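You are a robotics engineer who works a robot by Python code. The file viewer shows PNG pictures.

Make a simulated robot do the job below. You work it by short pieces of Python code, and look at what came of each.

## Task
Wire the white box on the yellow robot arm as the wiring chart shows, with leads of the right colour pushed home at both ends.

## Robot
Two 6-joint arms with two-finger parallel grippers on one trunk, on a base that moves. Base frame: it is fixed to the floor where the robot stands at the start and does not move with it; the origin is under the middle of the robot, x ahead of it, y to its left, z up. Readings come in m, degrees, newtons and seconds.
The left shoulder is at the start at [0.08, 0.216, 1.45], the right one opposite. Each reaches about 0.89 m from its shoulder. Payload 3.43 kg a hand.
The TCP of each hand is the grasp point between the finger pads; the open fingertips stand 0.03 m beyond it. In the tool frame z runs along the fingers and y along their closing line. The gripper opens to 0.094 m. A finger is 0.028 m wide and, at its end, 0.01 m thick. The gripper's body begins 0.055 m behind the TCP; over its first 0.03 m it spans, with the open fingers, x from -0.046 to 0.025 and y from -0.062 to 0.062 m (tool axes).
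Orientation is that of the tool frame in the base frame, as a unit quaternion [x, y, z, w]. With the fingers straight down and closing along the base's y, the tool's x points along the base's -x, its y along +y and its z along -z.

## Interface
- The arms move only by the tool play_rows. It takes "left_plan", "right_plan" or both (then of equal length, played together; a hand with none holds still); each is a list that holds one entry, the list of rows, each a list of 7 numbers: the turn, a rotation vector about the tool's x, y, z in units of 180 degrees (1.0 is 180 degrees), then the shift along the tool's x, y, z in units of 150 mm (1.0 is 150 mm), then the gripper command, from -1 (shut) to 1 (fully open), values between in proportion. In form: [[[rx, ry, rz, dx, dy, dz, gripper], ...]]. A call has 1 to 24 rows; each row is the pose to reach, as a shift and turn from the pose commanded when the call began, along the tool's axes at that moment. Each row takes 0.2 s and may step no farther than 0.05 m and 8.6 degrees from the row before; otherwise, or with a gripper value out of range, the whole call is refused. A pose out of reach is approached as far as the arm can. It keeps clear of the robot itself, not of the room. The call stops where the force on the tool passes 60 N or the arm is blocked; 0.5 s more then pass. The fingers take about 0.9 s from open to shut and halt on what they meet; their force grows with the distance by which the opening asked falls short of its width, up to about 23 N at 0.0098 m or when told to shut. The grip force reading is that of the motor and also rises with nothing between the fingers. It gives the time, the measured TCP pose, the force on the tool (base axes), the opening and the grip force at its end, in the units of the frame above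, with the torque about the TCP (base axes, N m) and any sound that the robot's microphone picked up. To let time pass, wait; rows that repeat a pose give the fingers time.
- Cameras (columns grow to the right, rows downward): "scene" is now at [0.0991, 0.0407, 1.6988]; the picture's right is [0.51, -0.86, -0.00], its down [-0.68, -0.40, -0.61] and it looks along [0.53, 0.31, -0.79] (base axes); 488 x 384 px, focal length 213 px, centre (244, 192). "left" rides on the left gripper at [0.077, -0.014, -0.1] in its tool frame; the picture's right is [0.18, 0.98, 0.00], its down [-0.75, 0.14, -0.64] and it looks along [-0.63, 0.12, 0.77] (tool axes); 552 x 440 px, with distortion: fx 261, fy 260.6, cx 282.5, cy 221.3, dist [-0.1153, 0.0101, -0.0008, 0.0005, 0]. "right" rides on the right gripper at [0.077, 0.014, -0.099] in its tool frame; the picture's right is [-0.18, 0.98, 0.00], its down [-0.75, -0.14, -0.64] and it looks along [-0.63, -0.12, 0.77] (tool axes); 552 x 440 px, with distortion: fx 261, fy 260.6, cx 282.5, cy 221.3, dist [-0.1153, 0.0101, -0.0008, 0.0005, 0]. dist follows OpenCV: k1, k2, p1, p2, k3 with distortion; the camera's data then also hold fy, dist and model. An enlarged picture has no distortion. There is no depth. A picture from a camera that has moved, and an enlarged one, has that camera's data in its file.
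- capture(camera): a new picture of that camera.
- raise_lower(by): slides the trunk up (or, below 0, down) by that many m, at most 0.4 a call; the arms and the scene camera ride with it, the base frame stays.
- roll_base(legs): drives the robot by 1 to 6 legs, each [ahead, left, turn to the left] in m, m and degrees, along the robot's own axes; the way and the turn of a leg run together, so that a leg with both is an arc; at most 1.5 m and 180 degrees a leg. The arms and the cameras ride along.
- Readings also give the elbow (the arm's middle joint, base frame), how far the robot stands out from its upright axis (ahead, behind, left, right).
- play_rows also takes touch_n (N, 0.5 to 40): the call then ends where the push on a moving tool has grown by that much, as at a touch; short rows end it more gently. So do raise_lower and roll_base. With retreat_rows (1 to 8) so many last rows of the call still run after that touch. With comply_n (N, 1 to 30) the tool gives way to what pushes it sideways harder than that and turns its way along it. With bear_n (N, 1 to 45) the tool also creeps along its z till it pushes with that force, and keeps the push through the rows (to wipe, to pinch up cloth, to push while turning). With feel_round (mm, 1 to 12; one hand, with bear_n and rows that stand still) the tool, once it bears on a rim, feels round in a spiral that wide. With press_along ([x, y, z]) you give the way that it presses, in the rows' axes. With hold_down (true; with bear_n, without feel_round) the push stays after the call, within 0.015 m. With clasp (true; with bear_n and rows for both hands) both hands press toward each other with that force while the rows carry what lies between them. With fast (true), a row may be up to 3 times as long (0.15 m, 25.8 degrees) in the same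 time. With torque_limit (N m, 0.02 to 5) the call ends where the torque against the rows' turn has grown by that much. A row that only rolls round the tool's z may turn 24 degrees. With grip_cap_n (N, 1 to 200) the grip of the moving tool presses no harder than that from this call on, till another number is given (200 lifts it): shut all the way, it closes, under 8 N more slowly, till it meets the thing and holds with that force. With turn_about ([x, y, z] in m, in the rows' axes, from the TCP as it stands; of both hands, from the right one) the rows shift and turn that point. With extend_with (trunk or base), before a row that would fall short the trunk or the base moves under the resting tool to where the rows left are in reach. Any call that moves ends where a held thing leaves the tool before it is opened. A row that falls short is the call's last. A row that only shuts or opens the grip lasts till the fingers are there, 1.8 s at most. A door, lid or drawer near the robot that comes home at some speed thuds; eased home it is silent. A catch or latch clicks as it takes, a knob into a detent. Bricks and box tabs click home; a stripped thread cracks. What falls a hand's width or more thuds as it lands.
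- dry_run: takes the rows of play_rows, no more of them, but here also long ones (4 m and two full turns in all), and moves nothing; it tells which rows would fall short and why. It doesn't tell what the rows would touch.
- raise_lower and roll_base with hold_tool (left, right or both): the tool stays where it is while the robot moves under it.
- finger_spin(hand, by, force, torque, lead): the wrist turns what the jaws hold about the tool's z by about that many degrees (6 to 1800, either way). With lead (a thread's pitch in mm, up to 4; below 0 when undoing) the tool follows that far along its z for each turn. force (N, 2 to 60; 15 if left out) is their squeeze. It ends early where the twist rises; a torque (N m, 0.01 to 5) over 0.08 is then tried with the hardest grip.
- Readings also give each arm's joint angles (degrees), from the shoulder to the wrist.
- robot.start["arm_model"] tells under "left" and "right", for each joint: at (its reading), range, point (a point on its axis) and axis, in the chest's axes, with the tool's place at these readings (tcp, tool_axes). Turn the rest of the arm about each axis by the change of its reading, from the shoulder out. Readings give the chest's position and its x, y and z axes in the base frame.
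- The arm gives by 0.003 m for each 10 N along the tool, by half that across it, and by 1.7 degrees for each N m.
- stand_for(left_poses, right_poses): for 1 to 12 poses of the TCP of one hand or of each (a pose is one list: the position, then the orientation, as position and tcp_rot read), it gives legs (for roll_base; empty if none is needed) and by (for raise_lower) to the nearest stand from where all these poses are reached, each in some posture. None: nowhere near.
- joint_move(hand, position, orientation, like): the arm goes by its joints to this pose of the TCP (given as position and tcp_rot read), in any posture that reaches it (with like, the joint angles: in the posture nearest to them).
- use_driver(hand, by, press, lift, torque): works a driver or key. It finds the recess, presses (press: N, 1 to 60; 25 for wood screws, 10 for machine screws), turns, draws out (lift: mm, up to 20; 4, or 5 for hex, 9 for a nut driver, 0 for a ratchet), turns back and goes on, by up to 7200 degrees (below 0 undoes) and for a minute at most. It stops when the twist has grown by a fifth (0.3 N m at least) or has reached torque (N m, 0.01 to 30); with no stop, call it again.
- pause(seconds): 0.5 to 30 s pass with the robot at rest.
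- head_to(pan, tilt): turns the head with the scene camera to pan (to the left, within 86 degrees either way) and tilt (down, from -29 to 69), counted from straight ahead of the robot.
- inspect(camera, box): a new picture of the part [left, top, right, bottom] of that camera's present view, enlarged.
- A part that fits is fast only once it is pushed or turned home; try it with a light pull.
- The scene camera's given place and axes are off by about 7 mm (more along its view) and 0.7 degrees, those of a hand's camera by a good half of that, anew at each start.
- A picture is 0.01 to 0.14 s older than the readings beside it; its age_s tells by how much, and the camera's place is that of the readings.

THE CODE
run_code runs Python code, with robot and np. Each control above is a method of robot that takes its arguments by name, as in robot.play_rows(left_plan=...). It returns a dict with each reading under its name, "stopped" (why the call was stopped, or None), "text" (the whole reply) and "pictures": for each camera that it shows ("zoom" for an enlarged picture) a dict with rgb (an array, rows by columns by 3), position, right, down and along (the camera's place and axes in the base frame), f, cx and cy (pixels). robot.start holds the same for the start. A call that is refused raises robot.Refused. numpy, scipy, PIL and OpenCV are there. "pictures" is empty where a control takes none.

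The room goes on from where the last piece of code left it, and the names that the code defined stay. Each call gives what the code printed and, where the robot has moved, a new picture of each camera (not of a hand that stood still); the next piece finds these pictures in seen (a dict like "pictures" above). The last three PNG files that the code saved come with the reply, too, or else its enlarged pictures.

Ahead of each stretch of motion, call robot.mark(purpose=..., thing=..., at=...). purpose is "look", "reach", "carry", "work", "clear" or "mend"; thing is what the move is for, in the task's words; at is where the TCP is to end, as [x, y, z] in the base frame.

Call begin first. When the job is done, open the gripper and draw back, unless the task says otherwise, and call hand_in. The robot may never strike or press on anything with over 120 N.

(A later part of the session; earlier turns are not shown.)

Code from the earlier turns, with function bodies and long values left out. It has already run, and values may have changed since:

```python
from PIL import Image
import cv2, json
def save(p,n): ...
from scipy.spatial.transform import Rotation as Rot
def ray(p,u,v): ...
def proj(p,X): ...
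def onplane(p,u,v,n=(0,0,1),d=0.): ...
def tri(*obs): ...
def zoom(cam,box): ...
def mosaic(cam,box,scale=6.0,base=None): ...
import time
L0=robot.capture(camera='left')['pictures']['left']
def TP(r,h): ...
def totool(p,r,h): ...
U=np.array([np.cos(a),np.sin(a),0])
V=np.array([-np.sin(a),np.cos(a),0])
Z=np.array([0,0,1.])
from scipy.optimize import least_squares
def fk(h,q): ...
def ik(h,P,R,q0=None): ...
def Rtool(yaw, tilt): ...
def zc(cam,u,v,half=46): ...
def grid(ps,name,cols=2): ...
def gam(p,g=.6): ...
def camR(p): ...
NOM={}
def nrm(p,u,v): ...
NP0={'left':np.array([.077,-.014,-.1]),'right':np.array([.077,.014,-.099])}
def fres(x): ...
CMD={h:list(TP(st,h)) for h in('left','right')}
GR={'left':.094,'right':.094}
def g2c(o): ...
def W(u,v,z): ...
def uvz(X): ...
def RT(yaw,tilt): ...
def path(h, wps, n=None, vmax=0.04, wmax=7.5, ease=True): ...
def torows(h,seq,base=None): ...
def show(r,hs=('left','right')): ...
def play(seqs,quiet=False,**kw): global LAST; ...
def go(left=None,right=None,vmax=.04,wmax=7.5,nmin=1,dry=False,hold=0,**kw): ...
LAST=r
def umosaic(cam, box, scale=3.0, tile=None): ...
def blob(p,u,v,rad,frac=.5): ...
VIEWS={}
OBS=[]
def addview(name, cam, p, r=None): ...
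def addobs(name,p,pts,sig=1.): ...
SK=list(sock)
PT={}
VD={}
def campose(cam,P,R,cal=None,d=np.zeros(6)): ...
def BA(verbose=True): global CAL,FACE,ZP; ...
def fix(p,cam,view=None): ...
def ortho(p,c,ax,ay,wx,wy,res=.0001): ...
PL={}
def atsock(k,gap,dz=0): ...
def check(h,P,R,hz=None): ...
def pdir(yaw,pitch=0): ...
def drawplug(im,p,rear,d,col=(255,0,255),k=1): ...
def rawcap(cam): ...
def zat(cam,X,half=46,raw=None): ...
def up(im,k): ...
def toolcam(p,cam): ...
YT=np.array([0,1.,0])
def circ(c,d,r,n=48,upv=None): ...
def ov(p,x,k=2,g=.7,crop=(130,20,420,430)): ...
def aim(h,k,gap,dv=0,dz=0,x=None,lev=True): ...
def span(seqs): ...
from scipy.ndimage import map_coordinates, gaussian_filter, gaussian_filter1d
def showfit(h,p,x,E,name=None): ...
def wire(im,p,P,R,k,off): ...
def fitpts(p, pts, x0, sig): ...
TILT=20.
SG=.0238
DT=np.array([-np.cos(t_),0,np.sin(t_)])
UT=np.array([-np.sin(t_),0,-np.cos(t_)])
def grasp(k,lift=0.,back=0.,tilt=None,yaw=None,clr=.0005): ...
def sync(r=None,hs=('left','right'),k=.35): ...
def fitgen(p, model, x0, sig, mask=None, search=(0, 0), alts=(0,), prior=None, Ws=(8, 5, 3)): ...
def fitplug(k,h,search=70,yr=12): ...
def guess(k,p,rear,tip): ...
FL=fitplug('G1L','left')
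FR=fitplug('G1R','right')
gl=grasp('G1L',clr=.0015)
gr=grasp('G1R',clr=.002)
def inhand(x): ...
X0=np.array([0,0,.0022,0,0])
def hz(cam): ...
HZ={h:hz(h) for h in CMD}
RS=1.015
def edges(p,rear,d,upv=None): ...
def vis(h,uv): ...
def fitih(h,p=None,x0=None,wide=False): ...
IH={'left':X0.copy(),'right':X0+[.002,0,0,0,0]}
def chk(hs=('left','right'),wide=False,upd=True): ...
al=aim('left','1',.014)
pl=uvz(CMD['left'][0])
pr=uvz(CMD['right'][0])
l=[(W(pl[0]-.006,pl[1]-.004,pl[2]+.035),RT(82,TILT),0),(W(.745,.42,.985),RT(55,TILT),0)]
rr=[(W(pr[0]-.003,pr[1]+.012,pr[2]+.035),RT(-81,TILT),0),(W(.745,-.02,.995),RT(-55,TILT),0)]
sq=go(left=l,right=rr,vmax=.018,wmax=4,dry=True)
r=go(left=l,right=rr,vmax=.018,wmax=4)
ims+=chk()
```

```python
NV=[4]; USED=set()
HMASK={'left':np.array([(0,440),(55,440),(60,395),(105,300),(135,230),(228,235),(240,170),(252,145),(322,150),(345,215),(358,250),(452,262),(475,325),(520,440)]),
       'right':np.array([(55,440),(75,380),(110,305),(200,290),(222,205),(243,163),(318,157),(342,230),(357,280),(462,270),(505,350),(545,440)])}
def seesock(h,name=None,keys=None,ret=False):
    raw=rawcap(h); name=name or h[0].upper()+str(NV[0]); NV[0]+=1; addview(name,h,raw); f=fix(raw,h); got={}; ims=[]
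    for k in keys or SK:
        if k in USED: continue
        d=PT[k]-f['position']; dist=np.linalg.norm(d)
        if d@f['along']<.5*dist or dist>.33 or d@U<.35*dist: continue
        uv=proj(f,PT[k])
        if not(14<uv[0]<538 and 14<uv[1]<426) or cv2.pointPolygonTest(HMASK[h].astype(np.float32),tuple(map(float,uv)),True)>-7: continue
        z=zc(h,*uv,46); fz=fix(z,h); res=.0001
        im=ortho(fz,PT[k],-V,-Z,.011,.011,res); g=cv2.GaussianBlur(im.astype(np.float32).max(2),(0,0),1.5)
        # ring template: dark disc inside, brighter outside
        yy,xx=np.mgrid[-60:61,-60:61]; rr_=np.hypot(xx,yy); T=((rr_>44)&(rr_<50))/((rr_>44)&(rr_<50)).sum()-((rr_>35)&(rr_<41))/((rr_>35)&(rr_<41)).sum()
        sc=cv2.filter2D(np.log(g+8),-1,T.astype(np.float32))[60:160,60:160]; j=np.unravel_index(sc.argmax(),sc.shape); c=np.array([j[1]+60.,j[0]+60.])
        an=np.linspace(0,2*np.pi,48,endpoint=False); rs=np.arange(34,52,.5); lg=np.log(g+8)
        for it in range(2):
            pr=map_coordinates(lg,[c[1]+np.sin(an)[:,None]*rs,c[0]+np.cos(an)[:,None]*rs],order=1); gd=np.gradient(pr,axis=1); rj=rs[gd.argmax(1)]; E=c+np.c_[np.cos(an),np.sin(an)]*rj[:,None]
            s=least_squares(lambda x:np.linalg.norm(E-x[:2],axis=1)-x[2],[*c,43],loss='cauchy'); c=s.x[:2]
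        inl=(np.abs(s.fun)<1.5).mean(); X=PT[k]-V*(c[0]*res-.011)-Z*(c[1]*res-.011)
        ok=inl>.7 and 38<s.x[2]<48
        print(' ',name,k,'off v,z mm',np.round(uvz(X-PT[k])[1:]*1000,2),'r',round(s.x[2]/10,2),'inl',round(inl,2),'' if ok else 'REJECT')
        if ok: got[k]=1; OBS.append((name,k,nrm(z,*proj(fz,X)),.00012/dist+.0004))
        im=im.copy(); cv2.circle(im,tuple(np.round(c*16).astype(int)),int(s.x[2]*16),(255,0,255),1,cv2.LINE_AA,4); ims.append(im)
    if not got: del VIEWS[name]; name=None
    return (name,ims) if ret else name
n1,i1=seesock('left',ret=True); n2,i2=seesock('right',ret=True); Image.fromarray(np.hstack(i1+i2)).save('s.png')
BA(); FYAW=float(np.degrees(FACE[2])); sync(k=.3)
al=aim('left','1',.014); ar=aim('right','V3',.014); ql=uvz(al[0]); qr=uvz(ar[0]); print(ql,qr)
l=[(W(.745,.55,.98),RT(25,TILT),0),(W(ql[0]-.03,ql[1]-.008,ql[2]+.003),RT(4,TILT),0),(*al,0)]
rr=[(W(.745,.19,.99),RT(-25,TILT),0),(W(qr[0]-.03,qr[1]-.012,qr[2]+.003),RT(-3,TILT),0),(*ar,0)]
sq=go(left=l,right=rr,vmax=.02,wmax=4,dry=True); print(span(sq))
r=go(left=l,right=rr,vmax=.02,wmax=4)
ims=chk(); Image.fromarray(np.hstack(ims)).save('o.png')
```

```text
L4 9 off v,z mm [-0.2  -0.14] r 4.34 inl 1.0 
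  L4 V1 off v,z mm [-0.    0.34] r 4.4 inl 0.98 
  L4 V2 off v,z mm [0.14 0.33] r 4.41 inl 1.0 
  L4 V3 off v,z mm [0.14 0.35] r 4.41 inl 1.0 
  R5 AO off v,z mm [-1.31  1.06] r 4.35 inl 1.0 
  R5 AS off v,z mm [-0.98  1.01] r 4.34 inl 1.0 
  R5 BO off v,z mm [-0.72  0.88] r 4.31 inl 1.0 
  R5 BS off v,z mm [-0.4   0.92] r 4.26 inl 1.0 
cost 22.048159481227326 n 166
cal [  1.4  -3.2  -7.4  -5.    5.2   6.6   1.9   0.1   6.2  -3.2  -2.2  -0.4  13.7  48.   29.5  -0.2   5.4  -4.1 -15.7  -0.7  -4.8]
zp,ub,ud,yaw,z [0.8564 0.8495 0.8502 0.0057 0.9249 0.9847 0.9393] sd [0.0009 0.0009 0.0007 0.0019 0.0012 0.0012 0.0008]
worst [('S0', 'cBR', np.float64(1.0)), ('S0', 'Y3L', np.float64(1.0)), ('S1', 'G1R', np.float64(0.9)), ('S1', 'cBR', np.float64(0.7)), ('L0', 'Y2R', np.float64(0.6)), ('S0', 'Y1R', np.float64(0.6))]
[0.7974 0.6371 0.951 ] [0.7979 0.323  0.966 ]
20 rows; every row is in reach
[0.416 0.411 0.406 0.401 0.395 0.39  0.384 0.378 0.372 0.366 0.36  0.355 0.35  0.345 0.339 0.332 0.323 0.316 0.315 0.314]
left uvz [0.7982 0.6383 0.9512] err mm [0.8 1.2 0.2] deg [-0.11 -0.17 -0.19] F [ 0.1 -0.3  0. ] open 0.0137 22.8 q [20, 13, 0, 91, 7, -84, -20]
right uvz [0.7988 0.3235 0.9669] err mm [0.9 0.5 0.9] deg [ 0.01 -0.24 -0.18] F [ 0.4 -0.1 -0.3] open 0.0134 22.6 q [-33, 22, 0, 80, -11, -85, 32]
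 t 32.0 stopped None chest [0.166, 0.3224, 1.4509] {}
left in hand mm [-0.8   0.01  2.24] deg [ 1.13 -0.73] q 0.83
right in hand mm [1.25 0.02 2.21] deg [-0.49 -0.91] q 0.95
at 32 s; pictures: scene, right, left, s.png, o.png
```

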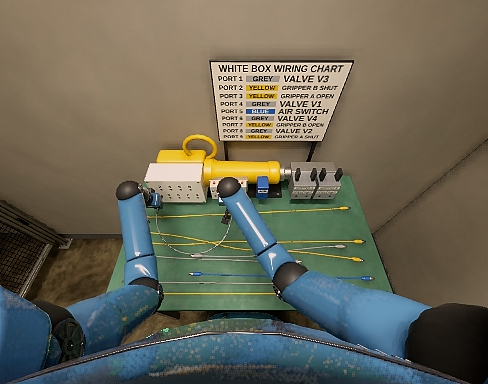

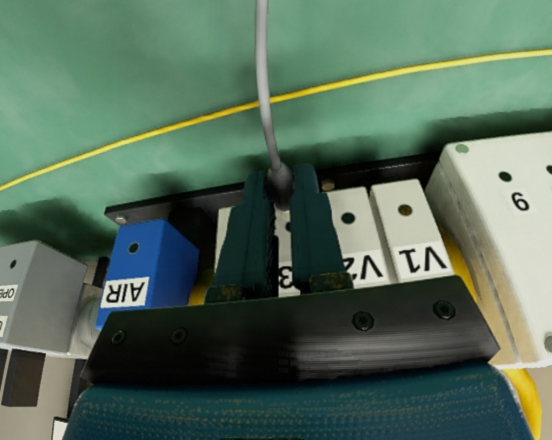

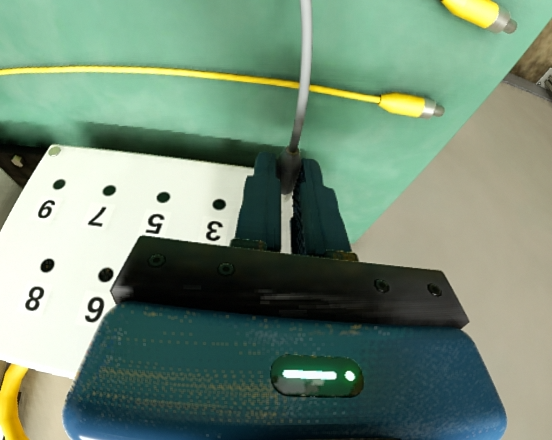

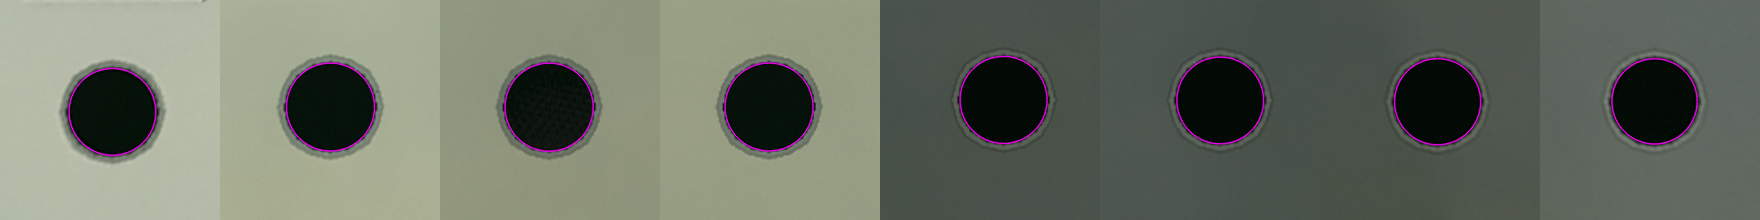

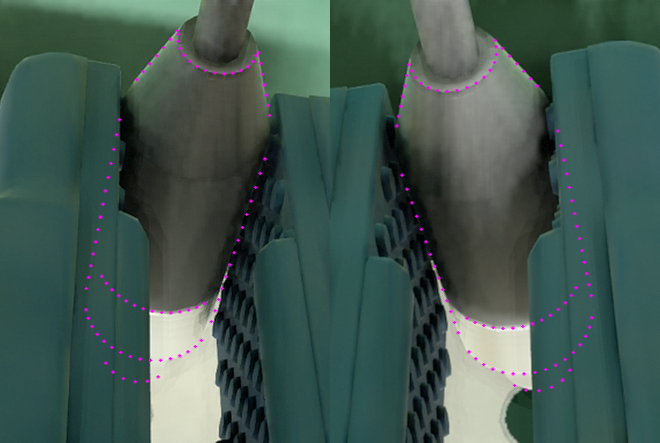

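```python
def locate(h,k,name):
    cam,P,R=VIEWS[name]; P=P+VD[name][:3]; R=Rot.from_rotvec(VD[name][3:]).as_matrix()@R
    rear,d=inhand(IH[h]); tip=P+R@(rear+d*.05*RS); dw=uvz(R@d); e=uvz(tip-PT[k])
    print(h,k,'tip - socket mm',(e*1000).round(2),'yaw',round(np.degrees(np.arctan2(dw[1],dw[0]))-FYAW,2),'pitch',round(np.degrees(np.arcsin(dw[2])),2),'view-cmd',(uvz(P-CMD[h][0])*1000).round(1))
    return P,R
n1,i1=seesock('left',ret=True); n2,i2=seesock('right',ret=True); Image.fromarray(np.hstack(i1+i2)).save('s.png')
t0=time.time(); BA(); FYAW=float(np.degrees(FACE[2])); print(time.time()-t0)
ims=chk()
PLv=locate('left','1',n1); PRv=locate('right','V3',n2)
for k in SK: print(k,uvz(PT[k]))
```

```text
L6 3 off v,z mm [-0.22 -0.81] r 4.37 inl 0.98 
  L6 5 off v,z mm [-0.03 -0.69] r 4.37 inl 1.0 
  L6 6 off v,z mm [-0.18 -0.57] r 4.33 inl 1.0 
  L6 7 off v,z mm [-0.   -0.62] r 4.36 inl 1.0 
  L6 8 off v,z mm [-0.04 -0.51] r 4.32 inl 1.0 
  L6 9 off v,z mm [ 0.04 -0.53] r 4.35 inl 0.98 
  R7 9 off v,z mm [-1.88 -0.65] r 4.35 inl 1.0 
  R7 V1 off v,z mm [-1.93 -0.33] r 4.43 inl 1.0 
  R7 V2 off v,z mm [-1.92 -0.36] r 4.4 inl 0.98 
  R7 AIR off v,z mm [-2.74 -0.21] r 4.38 inl 1.0 
cost 24.320760618413768 n 186
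cal [  1.4  -3.1  -7.5  -4.5   4.7   6.8   1.8  -0.    6.2  -3.   -1.5  -0.3  13.7  48.   29.5   0.4   4.7  -3.6 -16.6  -1.   -4.8]
zp,ub,ud,yaw,z [0.8564 0.8497 0.8499 0.0059 0.9244 0.9844 0.9394] sd [0.0008 0.0007 0.0006 0.0017 0.0009 0.0009 0.0008]
worst [('S0', 'Y3L', np.float64(1.0)), ('S0', 'cBR', np.float64(1.0)), ('S1', 'G1R', np.float64(1.0)), ('S1', 'Y1R', np.float64(0.7)), ('S1', 'cBR', np.float64(0.7)), ('S0', 'Y2R', np.float64(0.7))]
5.6853625774383545
left in hand mm [-0.94 -0.01  2.37] deg [ 1.11 -0.79] q 0.83
right in hand mm [0.86 0.07 2.49] deg [-0.45 -1.13] q 0.93
left 1 tip - socket mm [-12.55   0.97  -0.33] yaw -0.09 pitch 0.2 view-cmd [ 1.   0.8 -1.2]
right V3 tip - socket mm [-11.28   1.03  -0.3 ] yaw -0.81 pitch -1.12 view-cmd [ 2.6  1.1 -0.6]
1 [0.8477 0.6369 0.9245]
2 [0.8478 0.617  0.9843]
3 [0.8479 0.5969 0.9244]
4 [0.848  0.5769 0.9843]
5 [0.8481 0.5569 0.9244]
6 [0.8482 0.5369 0.9844]
7 [0.8484 0.5169 0.9244]
8 [0.8485 0.4969 0.9844]
9 [0.8486 0.4769 0.9244]
V1 [0.8493 0.399  0.9394]
V2 [0.8495 0.3609 0.9394]
V3 [0.8498 0.3229 0.9394]
V4 [0.8499 0.2849 0.9394]
AIR [0.8504 0.1993 0.9394]
AO [0.8513 0.0537 0.9394]
AS [0.8515 0.0097 0.9394]
BO [ 0.852  -0.0463  0.9393]
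BS [ 0.8523 -0.0903  0.9393]
at 33 s; pictures: none, as the robot has not moved
```

```python
CMD['left']=list(PLv); CMD['right']=list(PRv)
def pushseq(h,k,gaps):
    return [(*aim(h,k,g),0.) for g in gaps]
robot.mark(purpose='work',thing='grey lead into port 1',at=aim('left','1',-.01)[0].tolist())
r=play({'left':pushseq('left','1',[.008,.004,.001,-.001,-.003,-.005,-.007,-.009,-.0105,-.012,-.013,-.013,-.013])},touch_n=12)
print(r['text'].split('head pan')[1]); print(r['left_moment'])
def depth(h,k,r=None):
    P,R=TP(r or LAST,h); rear,d=inhand(IH[h]); return (uvz(P+R@(rear+d*.05*RS)-PT[k])*1000).round(1)
print(depth('left','1')); ims=chk(['left'],upd=False); Image.fromarray(ims[0]).save('o.png')
```

```text
left uvz [0.8169 0.6382 0.9509] err mm [0. 0. 0.] deg [0. 0. 0.] F [-4.1  0.4  0.6] open 0.0137 22.9 q [19, 16, 0, 86, 6, -84, -19]
 t 35.7 stopped stopped in row 13 (left hand): the force on the tool changed by as much as was asked; the commanded pose now lies on the row's line, as far along as the tool got chest [0.1643, 0.3238, 1.45] {}
, tilt: [0.1, 54.0]
stops so far: 1
stopped in row 13 (left hand): the force on the tool changed by as much as was asked; the commanded pose now lies on the row's line, as far along as the tool got
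[0.02, 0.03, 0.05]
[ 5.3  1.5 -0.1]
left in hand mm [-1.14 -0.07  2.47] deg [ 0.73 -0.86] q 0.85
at 36 s; pictures: scene, left, o.png
```

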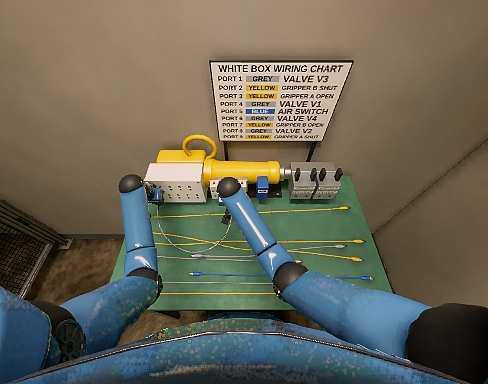

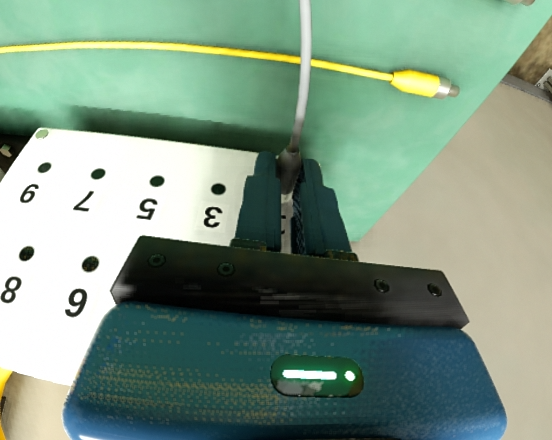

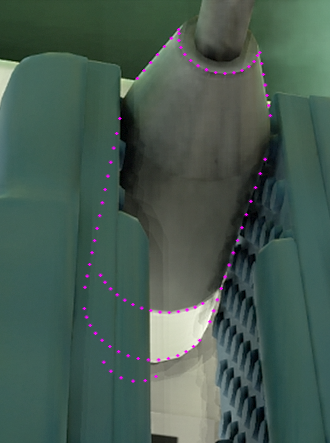

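```python
USED.add('1')
def pnp(h,k,keys=None):
    # tool pose from the sockets in view, with the map held fixed
    n0=len(OBS); name=seesock(h,keys=keys)
    if name is None: return None
    ob=OBS[n0:]; cam,P,R=VIEWS[name]
    def res(d):
        c,Rc=campose(cam,P,R,None,d); q=(np.array([PT[o[1]] for o in ob])-c)@Rc
        return np.r_[((q[:,:2]/q[:,2:]-np.array([o[2] for o in ob]))/np.array([o[3] for o in ob])[:,None]).ravel(),d/[.001,.001,.001,.0025,.0025,.0025]]
    VD[name]=least_squares(res,np.zeros(6),x_scale=1e-3).x
    return locate(h,k,name)
pv=pnp('left','1')
def tail(r): return r['text'].split('head pan')[1].split('\n',1)[1:]
r=play({'left':[(*CMD['left'],0.)]*8},bear_n=20,press_along=DT.tolist()); print(tail(r),r['left_moment'],depth('left','1'))
pv=pnp('left','1'); ims=chk(['left'],upd=False); Image.fromarray(ims[0]).save('o.png')
```

```text
L8 3 off v,z mm [-0.47 -0.55] r 4.43 inl 0.98 
  L8 5 off v,z mm [-0.82 -0.53] r 4.41 inl 1.0 
  L8 6 off v,z mm [-0.88 -0.04] r 4.39 inl 1.0 
  L8 7 off v,z mm [-1.14 -0.56] r 4.41 inl 1.0 
  L8 8 off v,z mm [-1.16 -0.01] r 4.38 inl 1.0 
  L8 9 off v,z mm [-1.42 -0.48] r 4.4 inl 0.98 
left 1 tip - socket mm [ 6.6   0.57 -0.64] yaw 0.22 pitch -1.13 view-cmd [ 1.3 -1.  -0.6]
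left uvz [0.8216 0.6362 0.9514] err mm [0. 0. 0.] deg [0. 0. 0.] F [-19.3  -0.9   4.3] open 0.0137 23.2 q [18, 18, 0, 83, 6, -84, -19]
 t 37.5 stopped None chest [0.1607, 0.323, 1.4489] {'heard': 'snap'}
['heard: snap\nstops so far: 1'] [-0.09, 0.28, 0.07] [ 9.6 -0.5 -0.1]
  L9 3 off v,z mm [-0.03  0.21] r 4.42 inl 1.0 
  L9 5 off v,z mm [-0.26  0.18] r 4.39 inl 1.0 
  L9 6 off v,z mm [-0.17  0.45] r 4.39 inl 1.0 
  L9 7 off v,z mm [-0.45  0.2 ] r 4.39 inl 1.0 
  L9 8 off v,z mm [-0.33  0.49] r 4.38 inl 1.0 
  L9 9 off v,z mm [-0.6   0.21] r 4.39 inl 0.98 
left 1 tip - socket mm [10.76  0.65 -0.91] yaw 0.26 pitch -1.94 view-cmd [ 1.1  1.1 -0.9]
left in hand mm [-1.18 -0.06  2.42] deg [ 0.36 -0.27] q 0.88
at 38 s; pictures: scene, left, o.png
```

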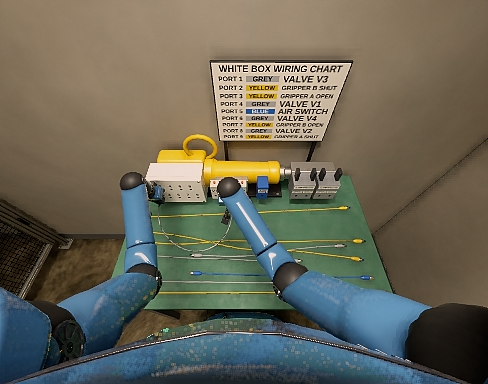

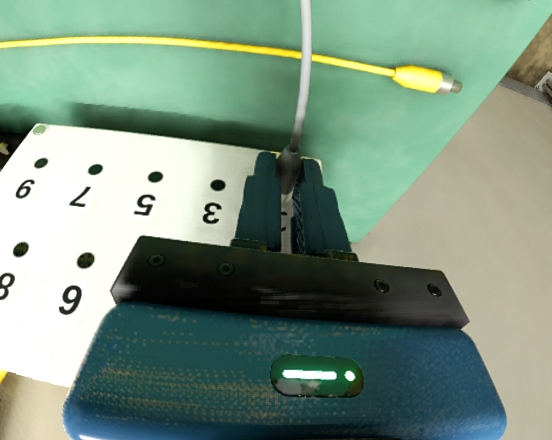

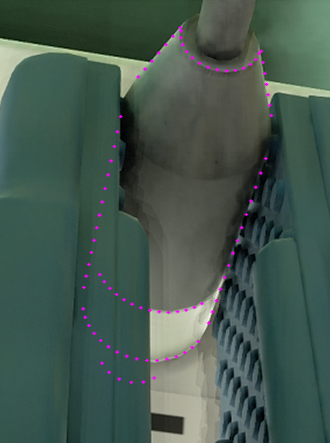

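```python
r=robot.pause(seconds=.5); LAST=r; show(r); print(depth('left','1'))
```

```text
left uvz [0.8216 0.6362 0.9514] err mm [0. 0. 0.] deg [0.13 0.1  0.02] F [-19.4   0.1   4.2] open 0.0137 23.1 q [18, 18, 0, 83, 6, -84, -18]
right uvz [0.7979 0.324  0.9681] err mm [-2.6 -0.2  2.7] deg [-0.02 -0.18  0.17] F [ 0.1  0.3 -0.4] open 0.0134 23.4 q [-33, 22, 0, 80, -11, -85, 32]
 t 38.0 stopped None chest [0.1609, 0.3231, 1.4489] {}
[ 9.6 -0.4 -0.2]
at 38 s; pictures: scene
```

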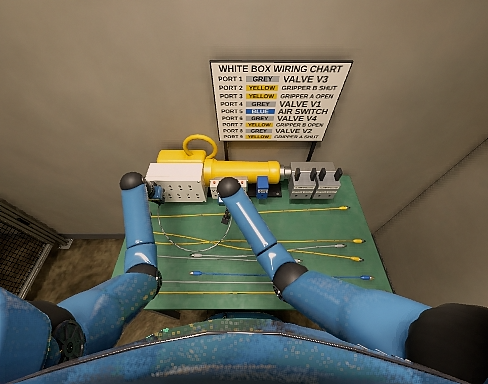

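```python
def shift(h,d,n=2,hold=2,g=None):
    P,R=CMD[h]; g=GR[h] if g is None else g
    return [(P+d*min(1,(i+1)/n),R,g) for i in range(n+hold)]
N_=pdir(FYAW)
r=play({'left':shift('left',-N_*.003)}); print(tail(r),r['left_moment'],depth('left','1'))
```

```text
left uvz [0.8215 0.6362 0.9513] err mm [ 2.9 -0.1 -0.1] deg [ 0.2  -0.25  0.03] F [-13.1   1.5   3.4] open 0.0137 23.0 q [18, 18, 0, 84, 6, -84, -18]
 t 39.1 stopped None chest [0.1617, 0.3233, 1.4504] {}
['stops so far: 1'] [0.0, 0.2, 0.09] [ 9.6 -0.5 -0. ]
at 39 s; pictures: scene
```

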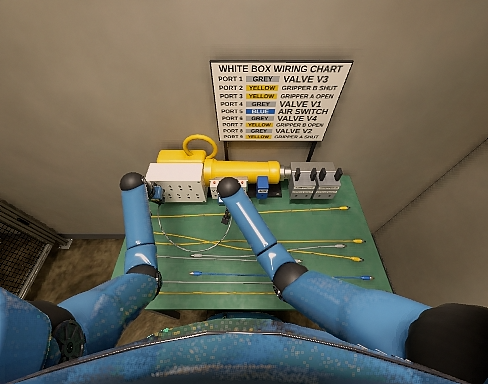

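```python
r=play({'left':shift('left',-N_*.0088,3,2)}); print(tail(r),r['left_moment'],depth('left','1'))
if r['left_force']@U>2.5 and depth('left','1')[0]>8.3:
    robot.mark(purpose='clear',thing='grey plug in port 1',at=(CMD['left'][0]).tolist())
    r=play({'left':shift('left',N_*.001,1,1,g=.024)})
    CMD['left']=list(TP(r,'left'))
    ims=chk(['right']); pv=pnp('right','V3')
```

```text
left uvz [0.8216 0.6375 0.9509] err mm [11.8  1.3 -0.5] deg [ 0.1  -1.19 -0.07] F [ 3.   2.6 -0.7] open 0.0137 22.9 q [19, 17, 0, 85, 6, -83, -19]
 t 40.2 stopped None chest [0.1657, 0.3245, 1.4502] {}
['stops so far: 1'] [0.08, -0.02, 0.08] [10.2  0.7  0.1]
left uvz [0.8179 0.6387 0.9496] err mm [ 7.1  2.5 -1.8] deg [ 0.13 -0.6   0.15] F [-0.7  1.2 -0.2] open 0.0243 0.0 q [19, 17, 0, 85, 6, -84, -19]
 t 42.0 stopped None chest [0.1658, 0.3238, 1.4489] {}
right in hand mm [0.51 0.02 2.7 ] deg [-0.42 -1.36] q 0.85
  R10 9 off v,z mm [-1.43  0.36] r 4.38 inl 0.98 
  R10 V1 off v,z mm [-1.8   0.56] r 4.44 inl 1.0 
  R10 V2 off v,z mm [-1.98  0.58] r 4.4 inl 1.0 
  R10 AIR off v,z mm [-2.94  0.84] r 4.39 inl 1.0 
right V3 tip - socket mm [-11.71   0.99  -0.21] yaw -0.75 pitch -1.39 view-cmd [-0.1 -0.   0. ]
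at 42 s; pictures: scene, left, 200_zoom.png, 201_zoom.png, 202_zoom.png
```

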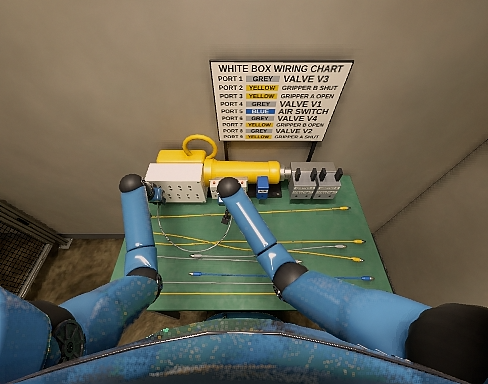

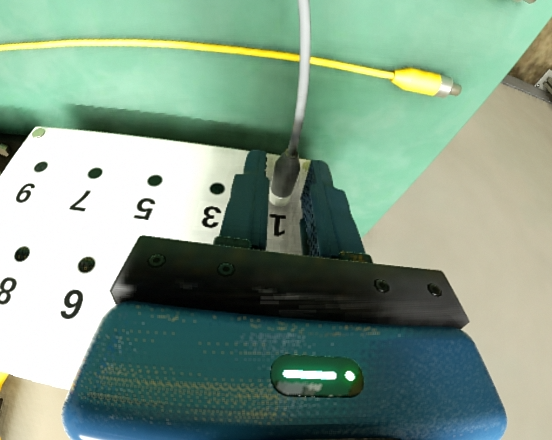

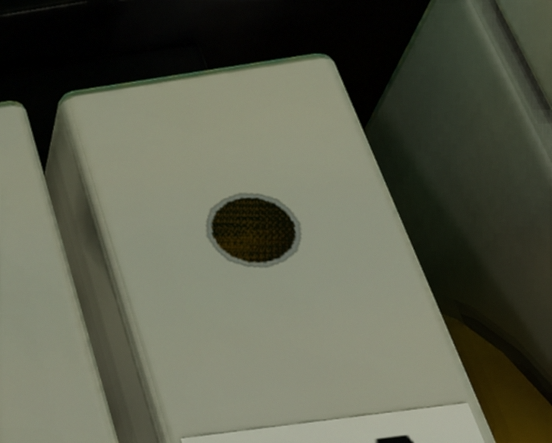

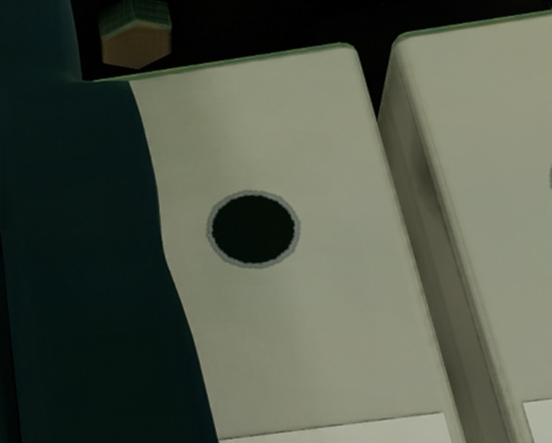

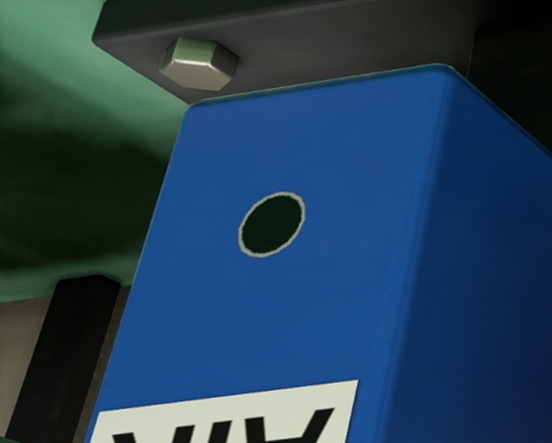

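```python
def fitih(h,p=None,x0=None,wide=False):
    p=p or hz(h); x0=IH[h] if x0 is None else x0
    alts=[np.array([f,0,0,0,pt]) for f in([-.004,-.002,0,.002,.004] if wide else[-.001,0,.001]) for pt in(np.arange(-8,8.1,2) if wide else[-2,-1,0,1,2])]
    x,q,im=fitgen(p,lambda x:(*inhand(x),UT),x0,[.003,.0004,.0003,.6,3.],lambda P:vis(h,P),(4,30 if wide else 14),alts,prior=np.array([x0[0],0,UP0,0,0]))
    print(h,'in hand mm',(x[:3]*1000).round(2),'deg',x[3:].round(2),'q',round(q,2)); return x,im[:,110:440]
UP0=.0022
ims=chk(['right']); CMD['right']=list(pv)
def press(h,k,thing,force=20,rows=11):
    robot.mark(purpose='work',thing=thing,at=aim(h,k,-.01)[0].tolist())
    r=play({h:pushseq(h,k,[.007,.003,.001])},quiet=True)
    r=play({h:[(*CMD[h],0.)]*rows},bear_n=force,press_along=DT.tolist()); USED.add(k)
    print(' moment',r[h+'_moment'],'depth',depth(h,k)); return r
def pulltest(h,k,pull=5.):
    F=-np.array(LAST[h+'_force'])@N_
    r=play({h:shift(h,-N_*(F+pull)/1900,3,2)}); d=depth(h,k); print(' moment',r[h+'_moment'],'depth',d); return np.array(r[h+'_force'])@N_,d[0]
def release(h,thing,op=.024):
    robot.mark(purpose='clear',thing=thing,at=CMD[h][0].tolist())
    r=play({h:shift(h,N_*.003,1,1,g=op)}); CMD[h]=list(TP(r,h))
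r=press('right','V3','grey lead into valve V3')
if r.get('heard') and depth('right','V3')[0]>7.5:
    F,d=pulltest('right','V3')
    if F>2.5 and d>7.5: release('right','grey plug in valve V3')
Image.fromarray(ims[0]).save('o.png')
```

```text
right in hand mm [ 0.99 -0.04  2.35] deg [-0.39 -1.15] q 0.83
right uvz [0.8214 0.323  0.9654] err mm [0. 0. 0.] deg [0. 0. 0.] F [-19.8  -2.1   2.9] open 0.0134 22.9 q [-31, 26, 0, 74, -10, -83, 30]
 t 45.3 stopped None chest [0.1615, 0.3223, 1.4497] {'heard': 'snap'}
 moment [-0.13, 0.25, -0.1] depth [ 9.7  0.1 -0.5]
right uvz [0.8198 0.3229 0.9645] err mm [11.5 -0.1 -0.9] deg [ 0.27 -1.43  0.19] F [ 5.1 -2.  -0.9] open 0.0134 23.0 q [-32, 24, 0, 76, -11, -82, 30]
 t 46.4 stopped None chest [0.1661, 0.3243, 1.45] {}
 moment [0.0, -0.04, -0.05] depth [ 8.8  0.2 -0.4]
right uvz [0.8207 0.3232 0.9667] err mm [9.4 0.2 1.3] deg [ 0.27 -1.43  0.19] F [ 0.2 -0.8 -0.2] open 0.0244 0.1 q [-31, 24, 0, 76, -11, -82, 30]
 t 47.4 stopped None chest [0.1654, 0.3235, 1.4497] {}
at 47 s; pictures: scene, right, o.png
```

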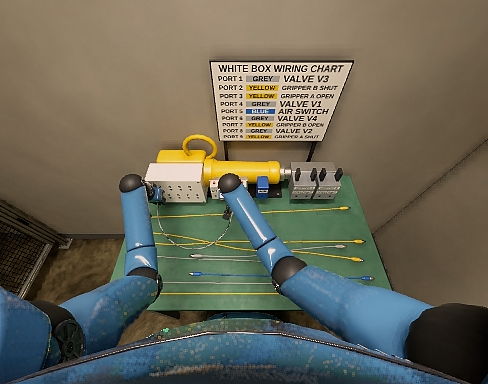

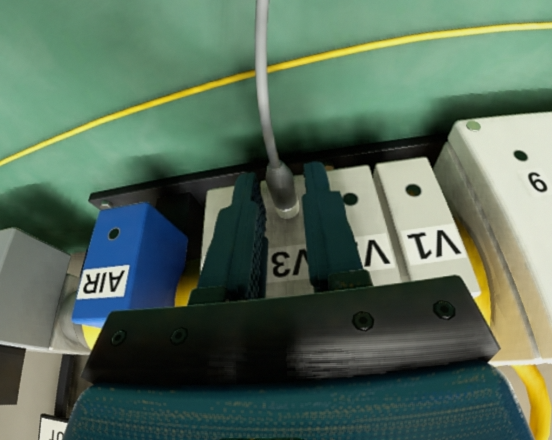

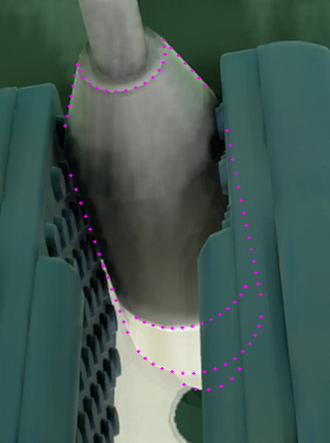

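```python
def boxpts(x,y,z,st=.005):
    g=[np.linspace(a,b,max(2,int(np.ceil((b-a)/st))+1)) for a,b in(x,y,z)]; G=np.stack(np.meshgrid(*g,indexing='ij'),-1); m=np.zeros(G.shape[:3],bool)
    m[[0,-1]]=1; m[:,[0,-1]]=1; m[:,:,[0,-1]]=1; return G[m]
def handpts(h,op):
    o=max(op,.0135)/2; P={}
    P['finger']=np.vstack([boxpts((-.014,.014),sorted((s*o,s*(o+.01))),(.008,.03)) for s in(1,-1)]+[boxpts((-.014,.014),sorted((s*o,s*(o+.016))),(-.055,.008)) for s in(1,-1)])
    P['body']=boxpts((-.025,.025),(-.045,.045),(-.10,-.055)); P['block']=boxpts((-.046,-.025),(-.015,.015),(-.092,-.056))
    P['cam']=NP0[h]+boxpts((-.018,.018),(-.016,.016),(-.032,.003))@NOM[h][1].T
    a=np.linspace(0,2*np.pi,40); P['wrist']=np.vstack([np.c_[r*np.cos(a),r*np.sin(a),0*a+z] for z,r in[(z,.04) for z in np.arange(-.1,-.18,-.01)]+[(-.19,.046),(-.205,.048),(-.225,.044)]])
    return P
OBST={'white':((.848,.94),(.445,.668),(.884,1.046)),'valves':((.8495,.91),(.266,.415),(.917,1.028)),'air':((.8504,.92),(.178,.225),(.917,1.023)),'grip':((.8515,.99),(-.112,.087),(.919,1.013)),'jaws':((.862,.91),(-.112,.087),(1.0,1.07)),'arm':((.9,1.05),(0,.67),(.85,1.1))}
def obst(skip=()):
    O=dict(OBST)
    for k in USED:
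        if k not in skip:
            q=uvz(PT[k]); O['plug'+k]=((q[0]-.04,q[0]),(q[1]-.007,q[1]+.007),(q[2]-.007,q[2]+.007)); O['cable'+k]=((q[0]-.085,q[0]-.04),(q[1]-.005,q[1]+.005),(q[2]-.012,q[2]+.002))
    return O
def clear(h,seq,skip=(),n=3):
    O=obst(skip); res={}
    for i,(P,R,g) in enumerate(seq):
        for part,X in handpts(h,g).items():
            Q=uvz(P+X@R.T)
            for k,b in O.items():
                b=np.array(b); d=np.linalg.norm(np.maximum(0,np.maximum(b[:,0]-Q,Q-b[:,1])),axis=1).min()
                if d<res.get((part,k),(9,))[0]: res[(part,k)]=(d,i+1)
    print(h,'clearance',[(k,round(v[0]*1000,1),v[1]) for k,v in sorted(res.items(),key=lambda t:t[1][0])[:n]])
for y in(-45,-52,-58): print(y); clear('right',[(*grasp('Y1R',yaw=y),.042)])
for y in(94,88): print(y); clear('left',[(*grasp('Y1L',yaw=y),.03)])
def back(h,up=.04): 
    P,R=CMD[h]; return (P-U*up*.5+Z*up,R,GR[h])
hl=grasp('Y1L',.032,yaw=92); hr_=grasp('Y1R',.032,yaw=-52)
l=[back('left'),(W(.775,.69,.975),RT(48,TILT),.03),(*hl,.03)]
rr=[back('right',.045),(W(.775,.05,1.0),RT(-22,TILT),.036),(W(.80,-.15,.945),RT(-48,TILT),.042),(*hr_,.042)]
sq=go(left=l,right=rr,dry=True,vmax=.035); clear('left',sq['left'][1:]); clear('right',sq['right'][1:])
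```

```text
-45
right clearance [(('body', 'grip'), np.float64(12.2), 1), (('wrist', 'grip'), np.float64(17.3), 1), (('finger', 'grip'), np.float64(20.3), 1)]
-52
right clearance [(('body', 'grip'), np.float64(6.4), 1), (('wrist', 'grip'), np.float64(11.5), 1), (('finger', 'grip'), np.float64(16.7), 1)]
-58
right clearance [(('body', 'grip'), np.float64(0.8), 1), (('wrist', 'grip'), np.float64(6.1), 1), (('wrist', 'jaws'), np.float64(15.0), 1)]
94
left clearance [(('body', 'white'), np.float64(11.8), 1), (('cam', 'white'), np.float64(13.4), 1), (('wrist', 'white'), np.float64(15.7), 1)]
88
left clearance [(('body', 'white'), np.float64(18.3), 1), (('body', 'plug1'), np.float64(21.0), 1), (('wrist', 'white'), np.float64(22.9), 1)]
19 rows; every row is in reach
left clearance [(('body', 'white'), np.float64(14.1), 18), (('cam', 'white'), np.float64(18.5), 18), (('wrist', 'white'), np.float64(19.5), 18)]
right clearance [(('body', 'grip'), np.float64(6.4), 18), (('wrist', 'grip'), np.float64(11.8), 18), (('body', 'jaws'), np.float64(14.7), 18)]
at 47 s; pictures: scene
```

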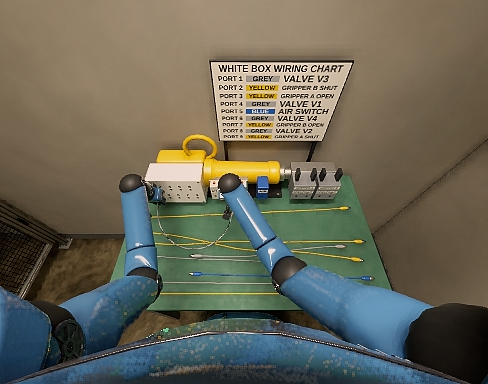

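```python
def seated(h,k):
    n0=len(OBS); name=seesock(h) 
    z=zat(h,PT[k]-N_*.02,46)
    if name:
        ob=OBS[n0:]; cam,P,R=VIEWS[name]
        def res(d):
            c,Rc=campose(cam,P,R,None,d); q=(np.array([PT[o[1]] for o in ob])-c)@Rc
            return np.r_[((q[:,:2]/q[:,2:]-np.array([o[2] for o in ob]))/np.array([o[3] for o in ob])[:,None]).ravel(),d/[.001,.001,.001,.0025,.0025,.0025]]
        VD[name]=least_squares(res,np.zeros(6),x_scale=1e-3).x
    f=fix(z,h,name)
    def model(x):
        d=pdir(FYAW+x[3],x[4]); return PT[k]+N_*x[0]+V*x[1]+Z*x[2]-d*.04*RS,d,Z
    x,q,im=fitgen(f,model,np.zeros(5),[.003,.0004,.0003,2,2],None,(14,20),[np.array([a,0,0,0,0]) for a in(-.004,-.002,0,.002)])
    print(h,k,'nut face vs panel mm',(x[:3]*1000).round(2),x[3:].round(1),'q',round(q,2)); return gam(z,.75)['rgb'][:,110:440],im[:,110:440]
a=seated('left','1'); b=seated('right','V3'); Image.fromarray(np.hstack([*a,*b])).save('o.png')
hl=grasp('Y1L',.032,yaw=92); hr_=grasp('Y1R',.032,yaw=-50); hr_=(hr_[0]-U*.008,hr_[1])
l=[back('left'),(W(.772,.69,.975),RT(48,TILT),.03),(*hl,.03)]
rr=[back('right',.045),(W(.77,.05,1.0),RT(-22,TILT),.036),(W(.79,-.15,.945),RT(-46,TILT),.042),(*hr_,.042)]
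robot.mark(purpose='reach',thing='yellow lead for port 7 and gripper B open',at=hr_[0].tolist())
r=go(left=l,right=rr,vmax=.032); sync()
```

```text
L11 3 off v,z mm [0.63 0.46] r 4.4 inl 1.0 
  L11 5 off v,z mm [0.65 0.52] r 4.38 inl 1.0 
  L11 6 off v,z mm [0.88 0.53] r 4.36 inl 1.0 
  L11 7 off v,z mm [0.71 0.63] r 4.36 inl 1.0 
  L11 8 off v,z mm [0.95 0.62] r 4.33 inl 1.0 
  L11 9 off v,z mm [0.84 0.7 ] r 4.37 inl 1.0 
left 1 nut face vs panel mm [ 0.08  0.06 -0.05] [-0.5 -0.1] q 0.84
  R12 9 off v,z mm [ 1.12 -0.68] r 4.42 inl 1.0 
  R12 V1 off v,z mm [ 0.41 -0.3 ] r 4.43 inl 1.0 
  R12 V2 off v,z mm [ 0.12 -0.27] r 4.41 inl 1.0 
  R12 AIR off v,z mm [-0.9   0.25] r 4.39 inl 1.0 
right V3 nut face vs panel mm [-0.1   0.05  0.03] [0.  0.6] q 0.84
left uvz [0.7888 0.7114 0.9141] err mm [ 1.9 -0.8 -0.6] deg [ 0.21 -0.08 -0.26] F [ 0.8 -0.2  0.3] open 0.0297 0.1 q [17, 24, 0, 68, -19, -86, 75]
right uvz [ 0.8277 -0.177   0.9129] err mm [ 0.  -1.2 -1.8] deg [0.34 0.35 0.22] F [-0.1 -0.3  0.4] open 0.0415 0.1 q [22, 24, 0, 67, -10, -74, 29]
 t 52.0 stopped None chest [0.165, 0.3235, 1.4497] {}
at 52 s; pictures: scene, right, left, o.png
```

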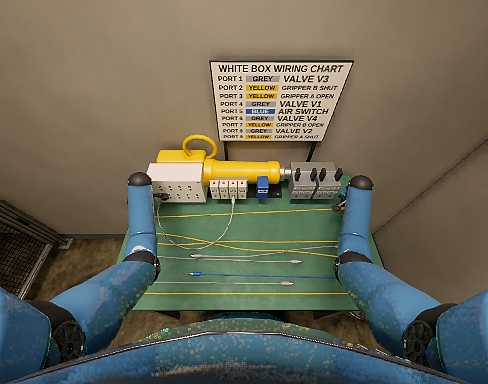

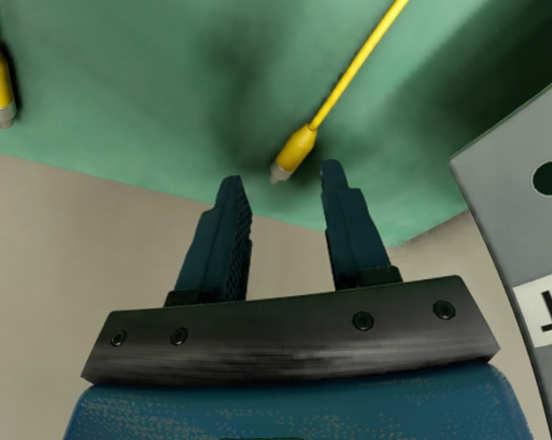

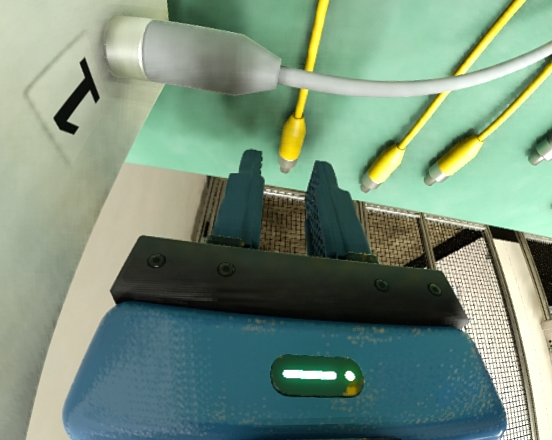

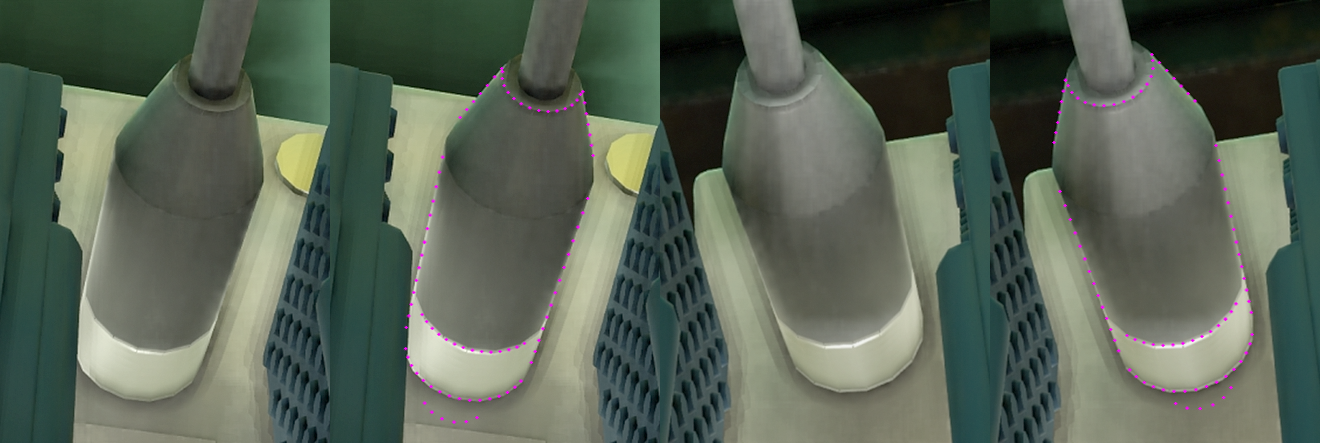

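```python
ZP=.8568; ZTOUCH=.0002
def fitplug(k,h,search=50,yr=9):
    raw=rawcap(h); u,v,y=PL[k]; z=fix(zat(h,W(u,v,ZP)+pdir(y)*.02,60,raw),h)
    x,q,im=fitgen(z,lambda x:(W(x[0],x[1],x[2]),pdir(x[3],x[4]),Z),[u,v,ZP,y,0],[.05,.05,.0006,30,.2],None,(search,search),[np.array([0,0,0,a,0]) for a in np.arange(-yr,yr+.1,1.5)])
    print(k,'fit',x[:3],round(x[3],1),round(x[4],2),'q',round(q,2),'moved mm',np.round((x[:2]-[u,v])*1000,1),'cam-vs-cmd',(uvz(z['toolP']-CMD[h][0])*1000).round(1))
    return [x[0],x[1],x[3]],z,im,x[2]
def fitboth(kl,kr,**kw):
    F={h:fitplug(k,h,**kw) for h,k in(('left',kl),('right',kr)) if k}
    grid([dict(rgb=f[2]) for f in F.values()],'o.png'); return F
F=fitboth('Y1L','Y1R')
def top(name='M.png',box=(105,165,400,315)):
    m=fix(mosaic('scene',box,scale=4.),'scene'); im=ortho(m,W(.68,.27,.853),-V,-U,.58,.26,.0008).copy()
    for u in np.arange(.45,.91,.05):
        y=int((.94-u)/.0008); cv2.putText(im,'%.2f'%u,(0,y+4),0,.4,(255,255,255),1); cv2.line(im,(32,y),(45,y),(255,255,255),1)
        for v in np.arange(-.3,.81,.1): cv2.circle(im,(int((.85-v)/.0008),y),1,(255,255,255),-1)
    for v in np.arange(-.3,.81,.1): cv2.putText(im,'%.1f'%v,(int((.85-v)/.0008)-10,640),0,.45,(255,255,255),1)
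    Image.fromarray(im).save(name); return m
MT=top()
```

```text
Y1L fit [0.7893 0.6989 0.8564] 93.6 -0.09 q 0.95 moved mm [1.1 0.2] cam-vs-cmd [ 3.2 -0.2 -1.7]
Y1R fit [ 0.8393 -0.1597  0.8571] -86.4 -0.01 q 0.97 moved mm [-1.7  0.1] cam-vs-cmd [ 0.1 -1.9 -1.2]
at 52 s; pictures: o.png, M.png
```

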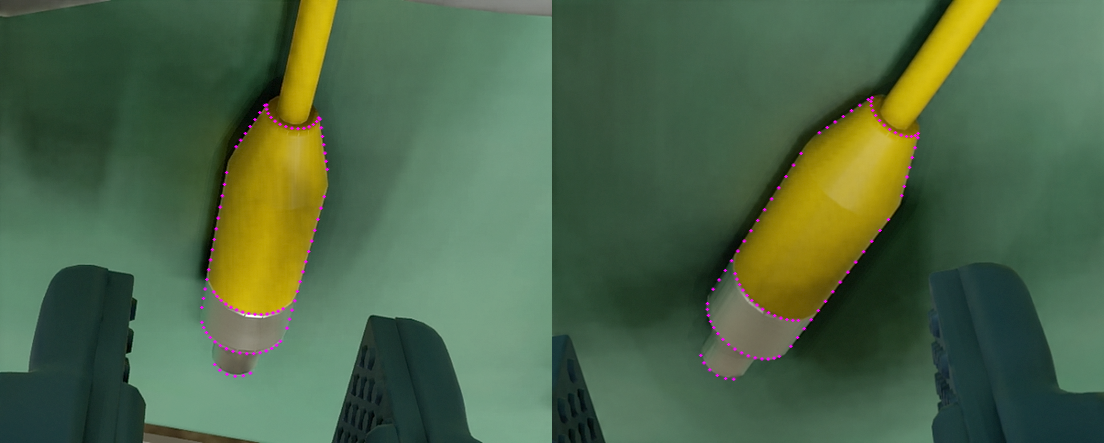

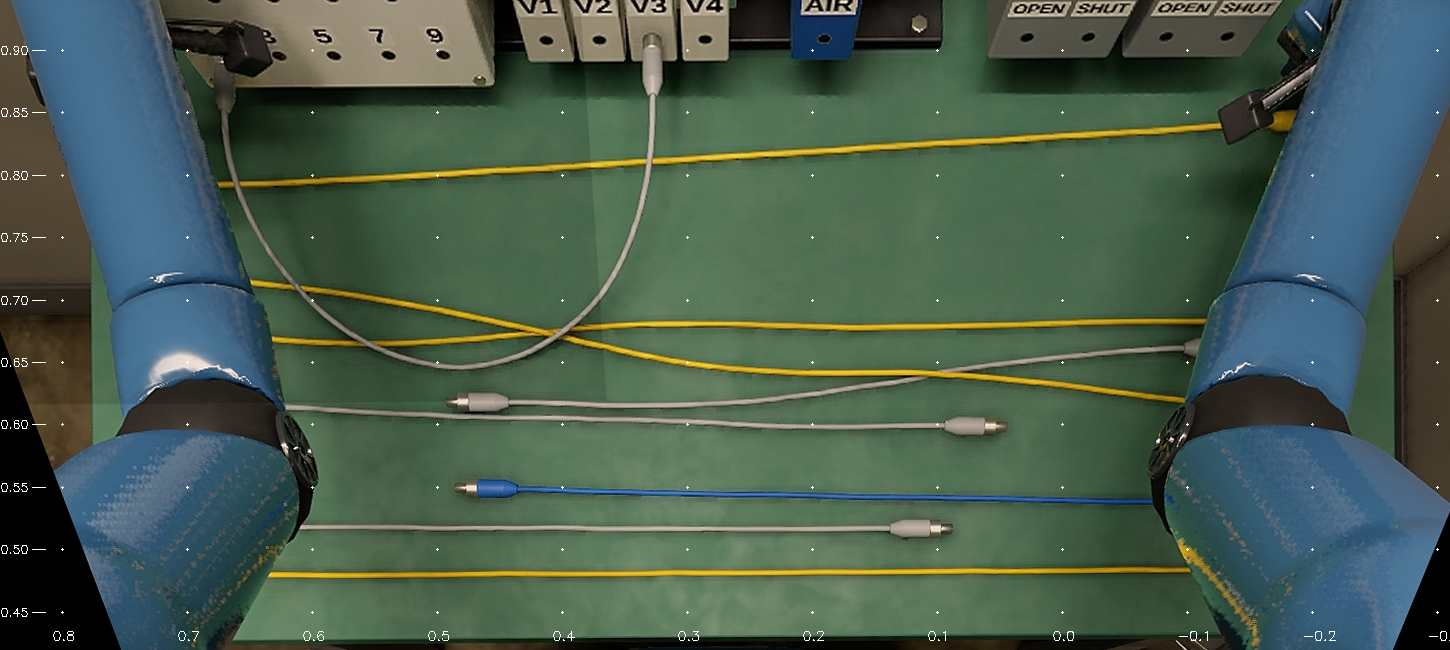

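```python
def grasp(k,lift=0.,back=0.,tilt=None,yaw=None,clr=-.0003):
    tilt=TILT if tilt is None else tilt
    u,v,y=PL[k]; yh=y if yaw is None else yaw; R=RT(yh,tilt)
    tip=W(u,v,ZP-.007+clr+.0135*np.sin(np.radians(tilt))+lift)+pdir(y)*(.02-back)+pdir(yh)*(SG-.02)
    return tip-R[:,2]*.03,R
def take(F,ks,thing,yaws={},ops={},hs=None):
    w={}
    for h in hs or F:
        k=ks[h]; PL[k]=F[h][0]; Pp=F[h][1]['toolP']; Pr=TP(LAST,h)[0]
        CMD[h][0]=np.r_[Pp[:2],(Pp[2]+Pr[2]+CMD[h][0][2]-(F[h][3]-ZP))/3]
        op=ops.get(h,.024); w[h]=[(*grasp(k,.018,yaw=yaws.get(h)),op),(*grasp(k,yaw=yaws.get(h)),op)]
    n=max(5,*[path(h,x,None,.012,4) for h,x in w.items()]); sq={h:path(h,x,n,.012,4) for h,x in w.items()}
    for h in sq:
        clear(h,sq[h],n=1); sq[h]+=[sq[h][-1]]+[(*sq[h][-1][:2],0.)]*2; IH[h]=X0.copy()
    robot.mark(purpose='reach',thing=thing,at=list(sq.values())[0][-1][0].tolist())
    r=play(sq); ims=chk(list(sq),wide=True); Image.fromarray(np.hstack(ims)).save('o.png'); return r
r=take(F,{'left':'Y1L','right':'Y1R'},'yellow lead for port 7 and gripper B open',yaws={'left':92,'right':-50},ops={'right':.042})
```

```text
left clearance [(('body', 'white'), np.float64(11.5), 1)]
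right clearance [(('body', 'grip'), np.float64(6.9), 3)]
left uvz [0.7865 0.71   0.8837] err mm [-1.8 -2.4  1.4] deg [-0.53 -0.1  -0.19] F [ 0.3 -4.1  1.5] open 0.0131 23.1 q [18, 24, 0, 62, -19, -81, 76]
right uvz [ 0.8365 -0.1698  0.8828] err mm [0.1 5.  0.5] deg [-0.13 -0.07 -0.07] F [1.6 4.5 4.8] open 0.0133 22.9 q [20, 27, 0, 58, -11, -67, 32]
 t 54.3 stopped None chest [0.1657, 0.3246, 1.4504] {}
left in hand mm [ 0.17 -0.41  2.2 ] deg [1.23 6.27] q 0.38
right in hand mm [-1.31 -0.07  2.15] deg [-0.73 -0.21] q 0.85
at 54 s; pictures: scene, right, left, o.png
```

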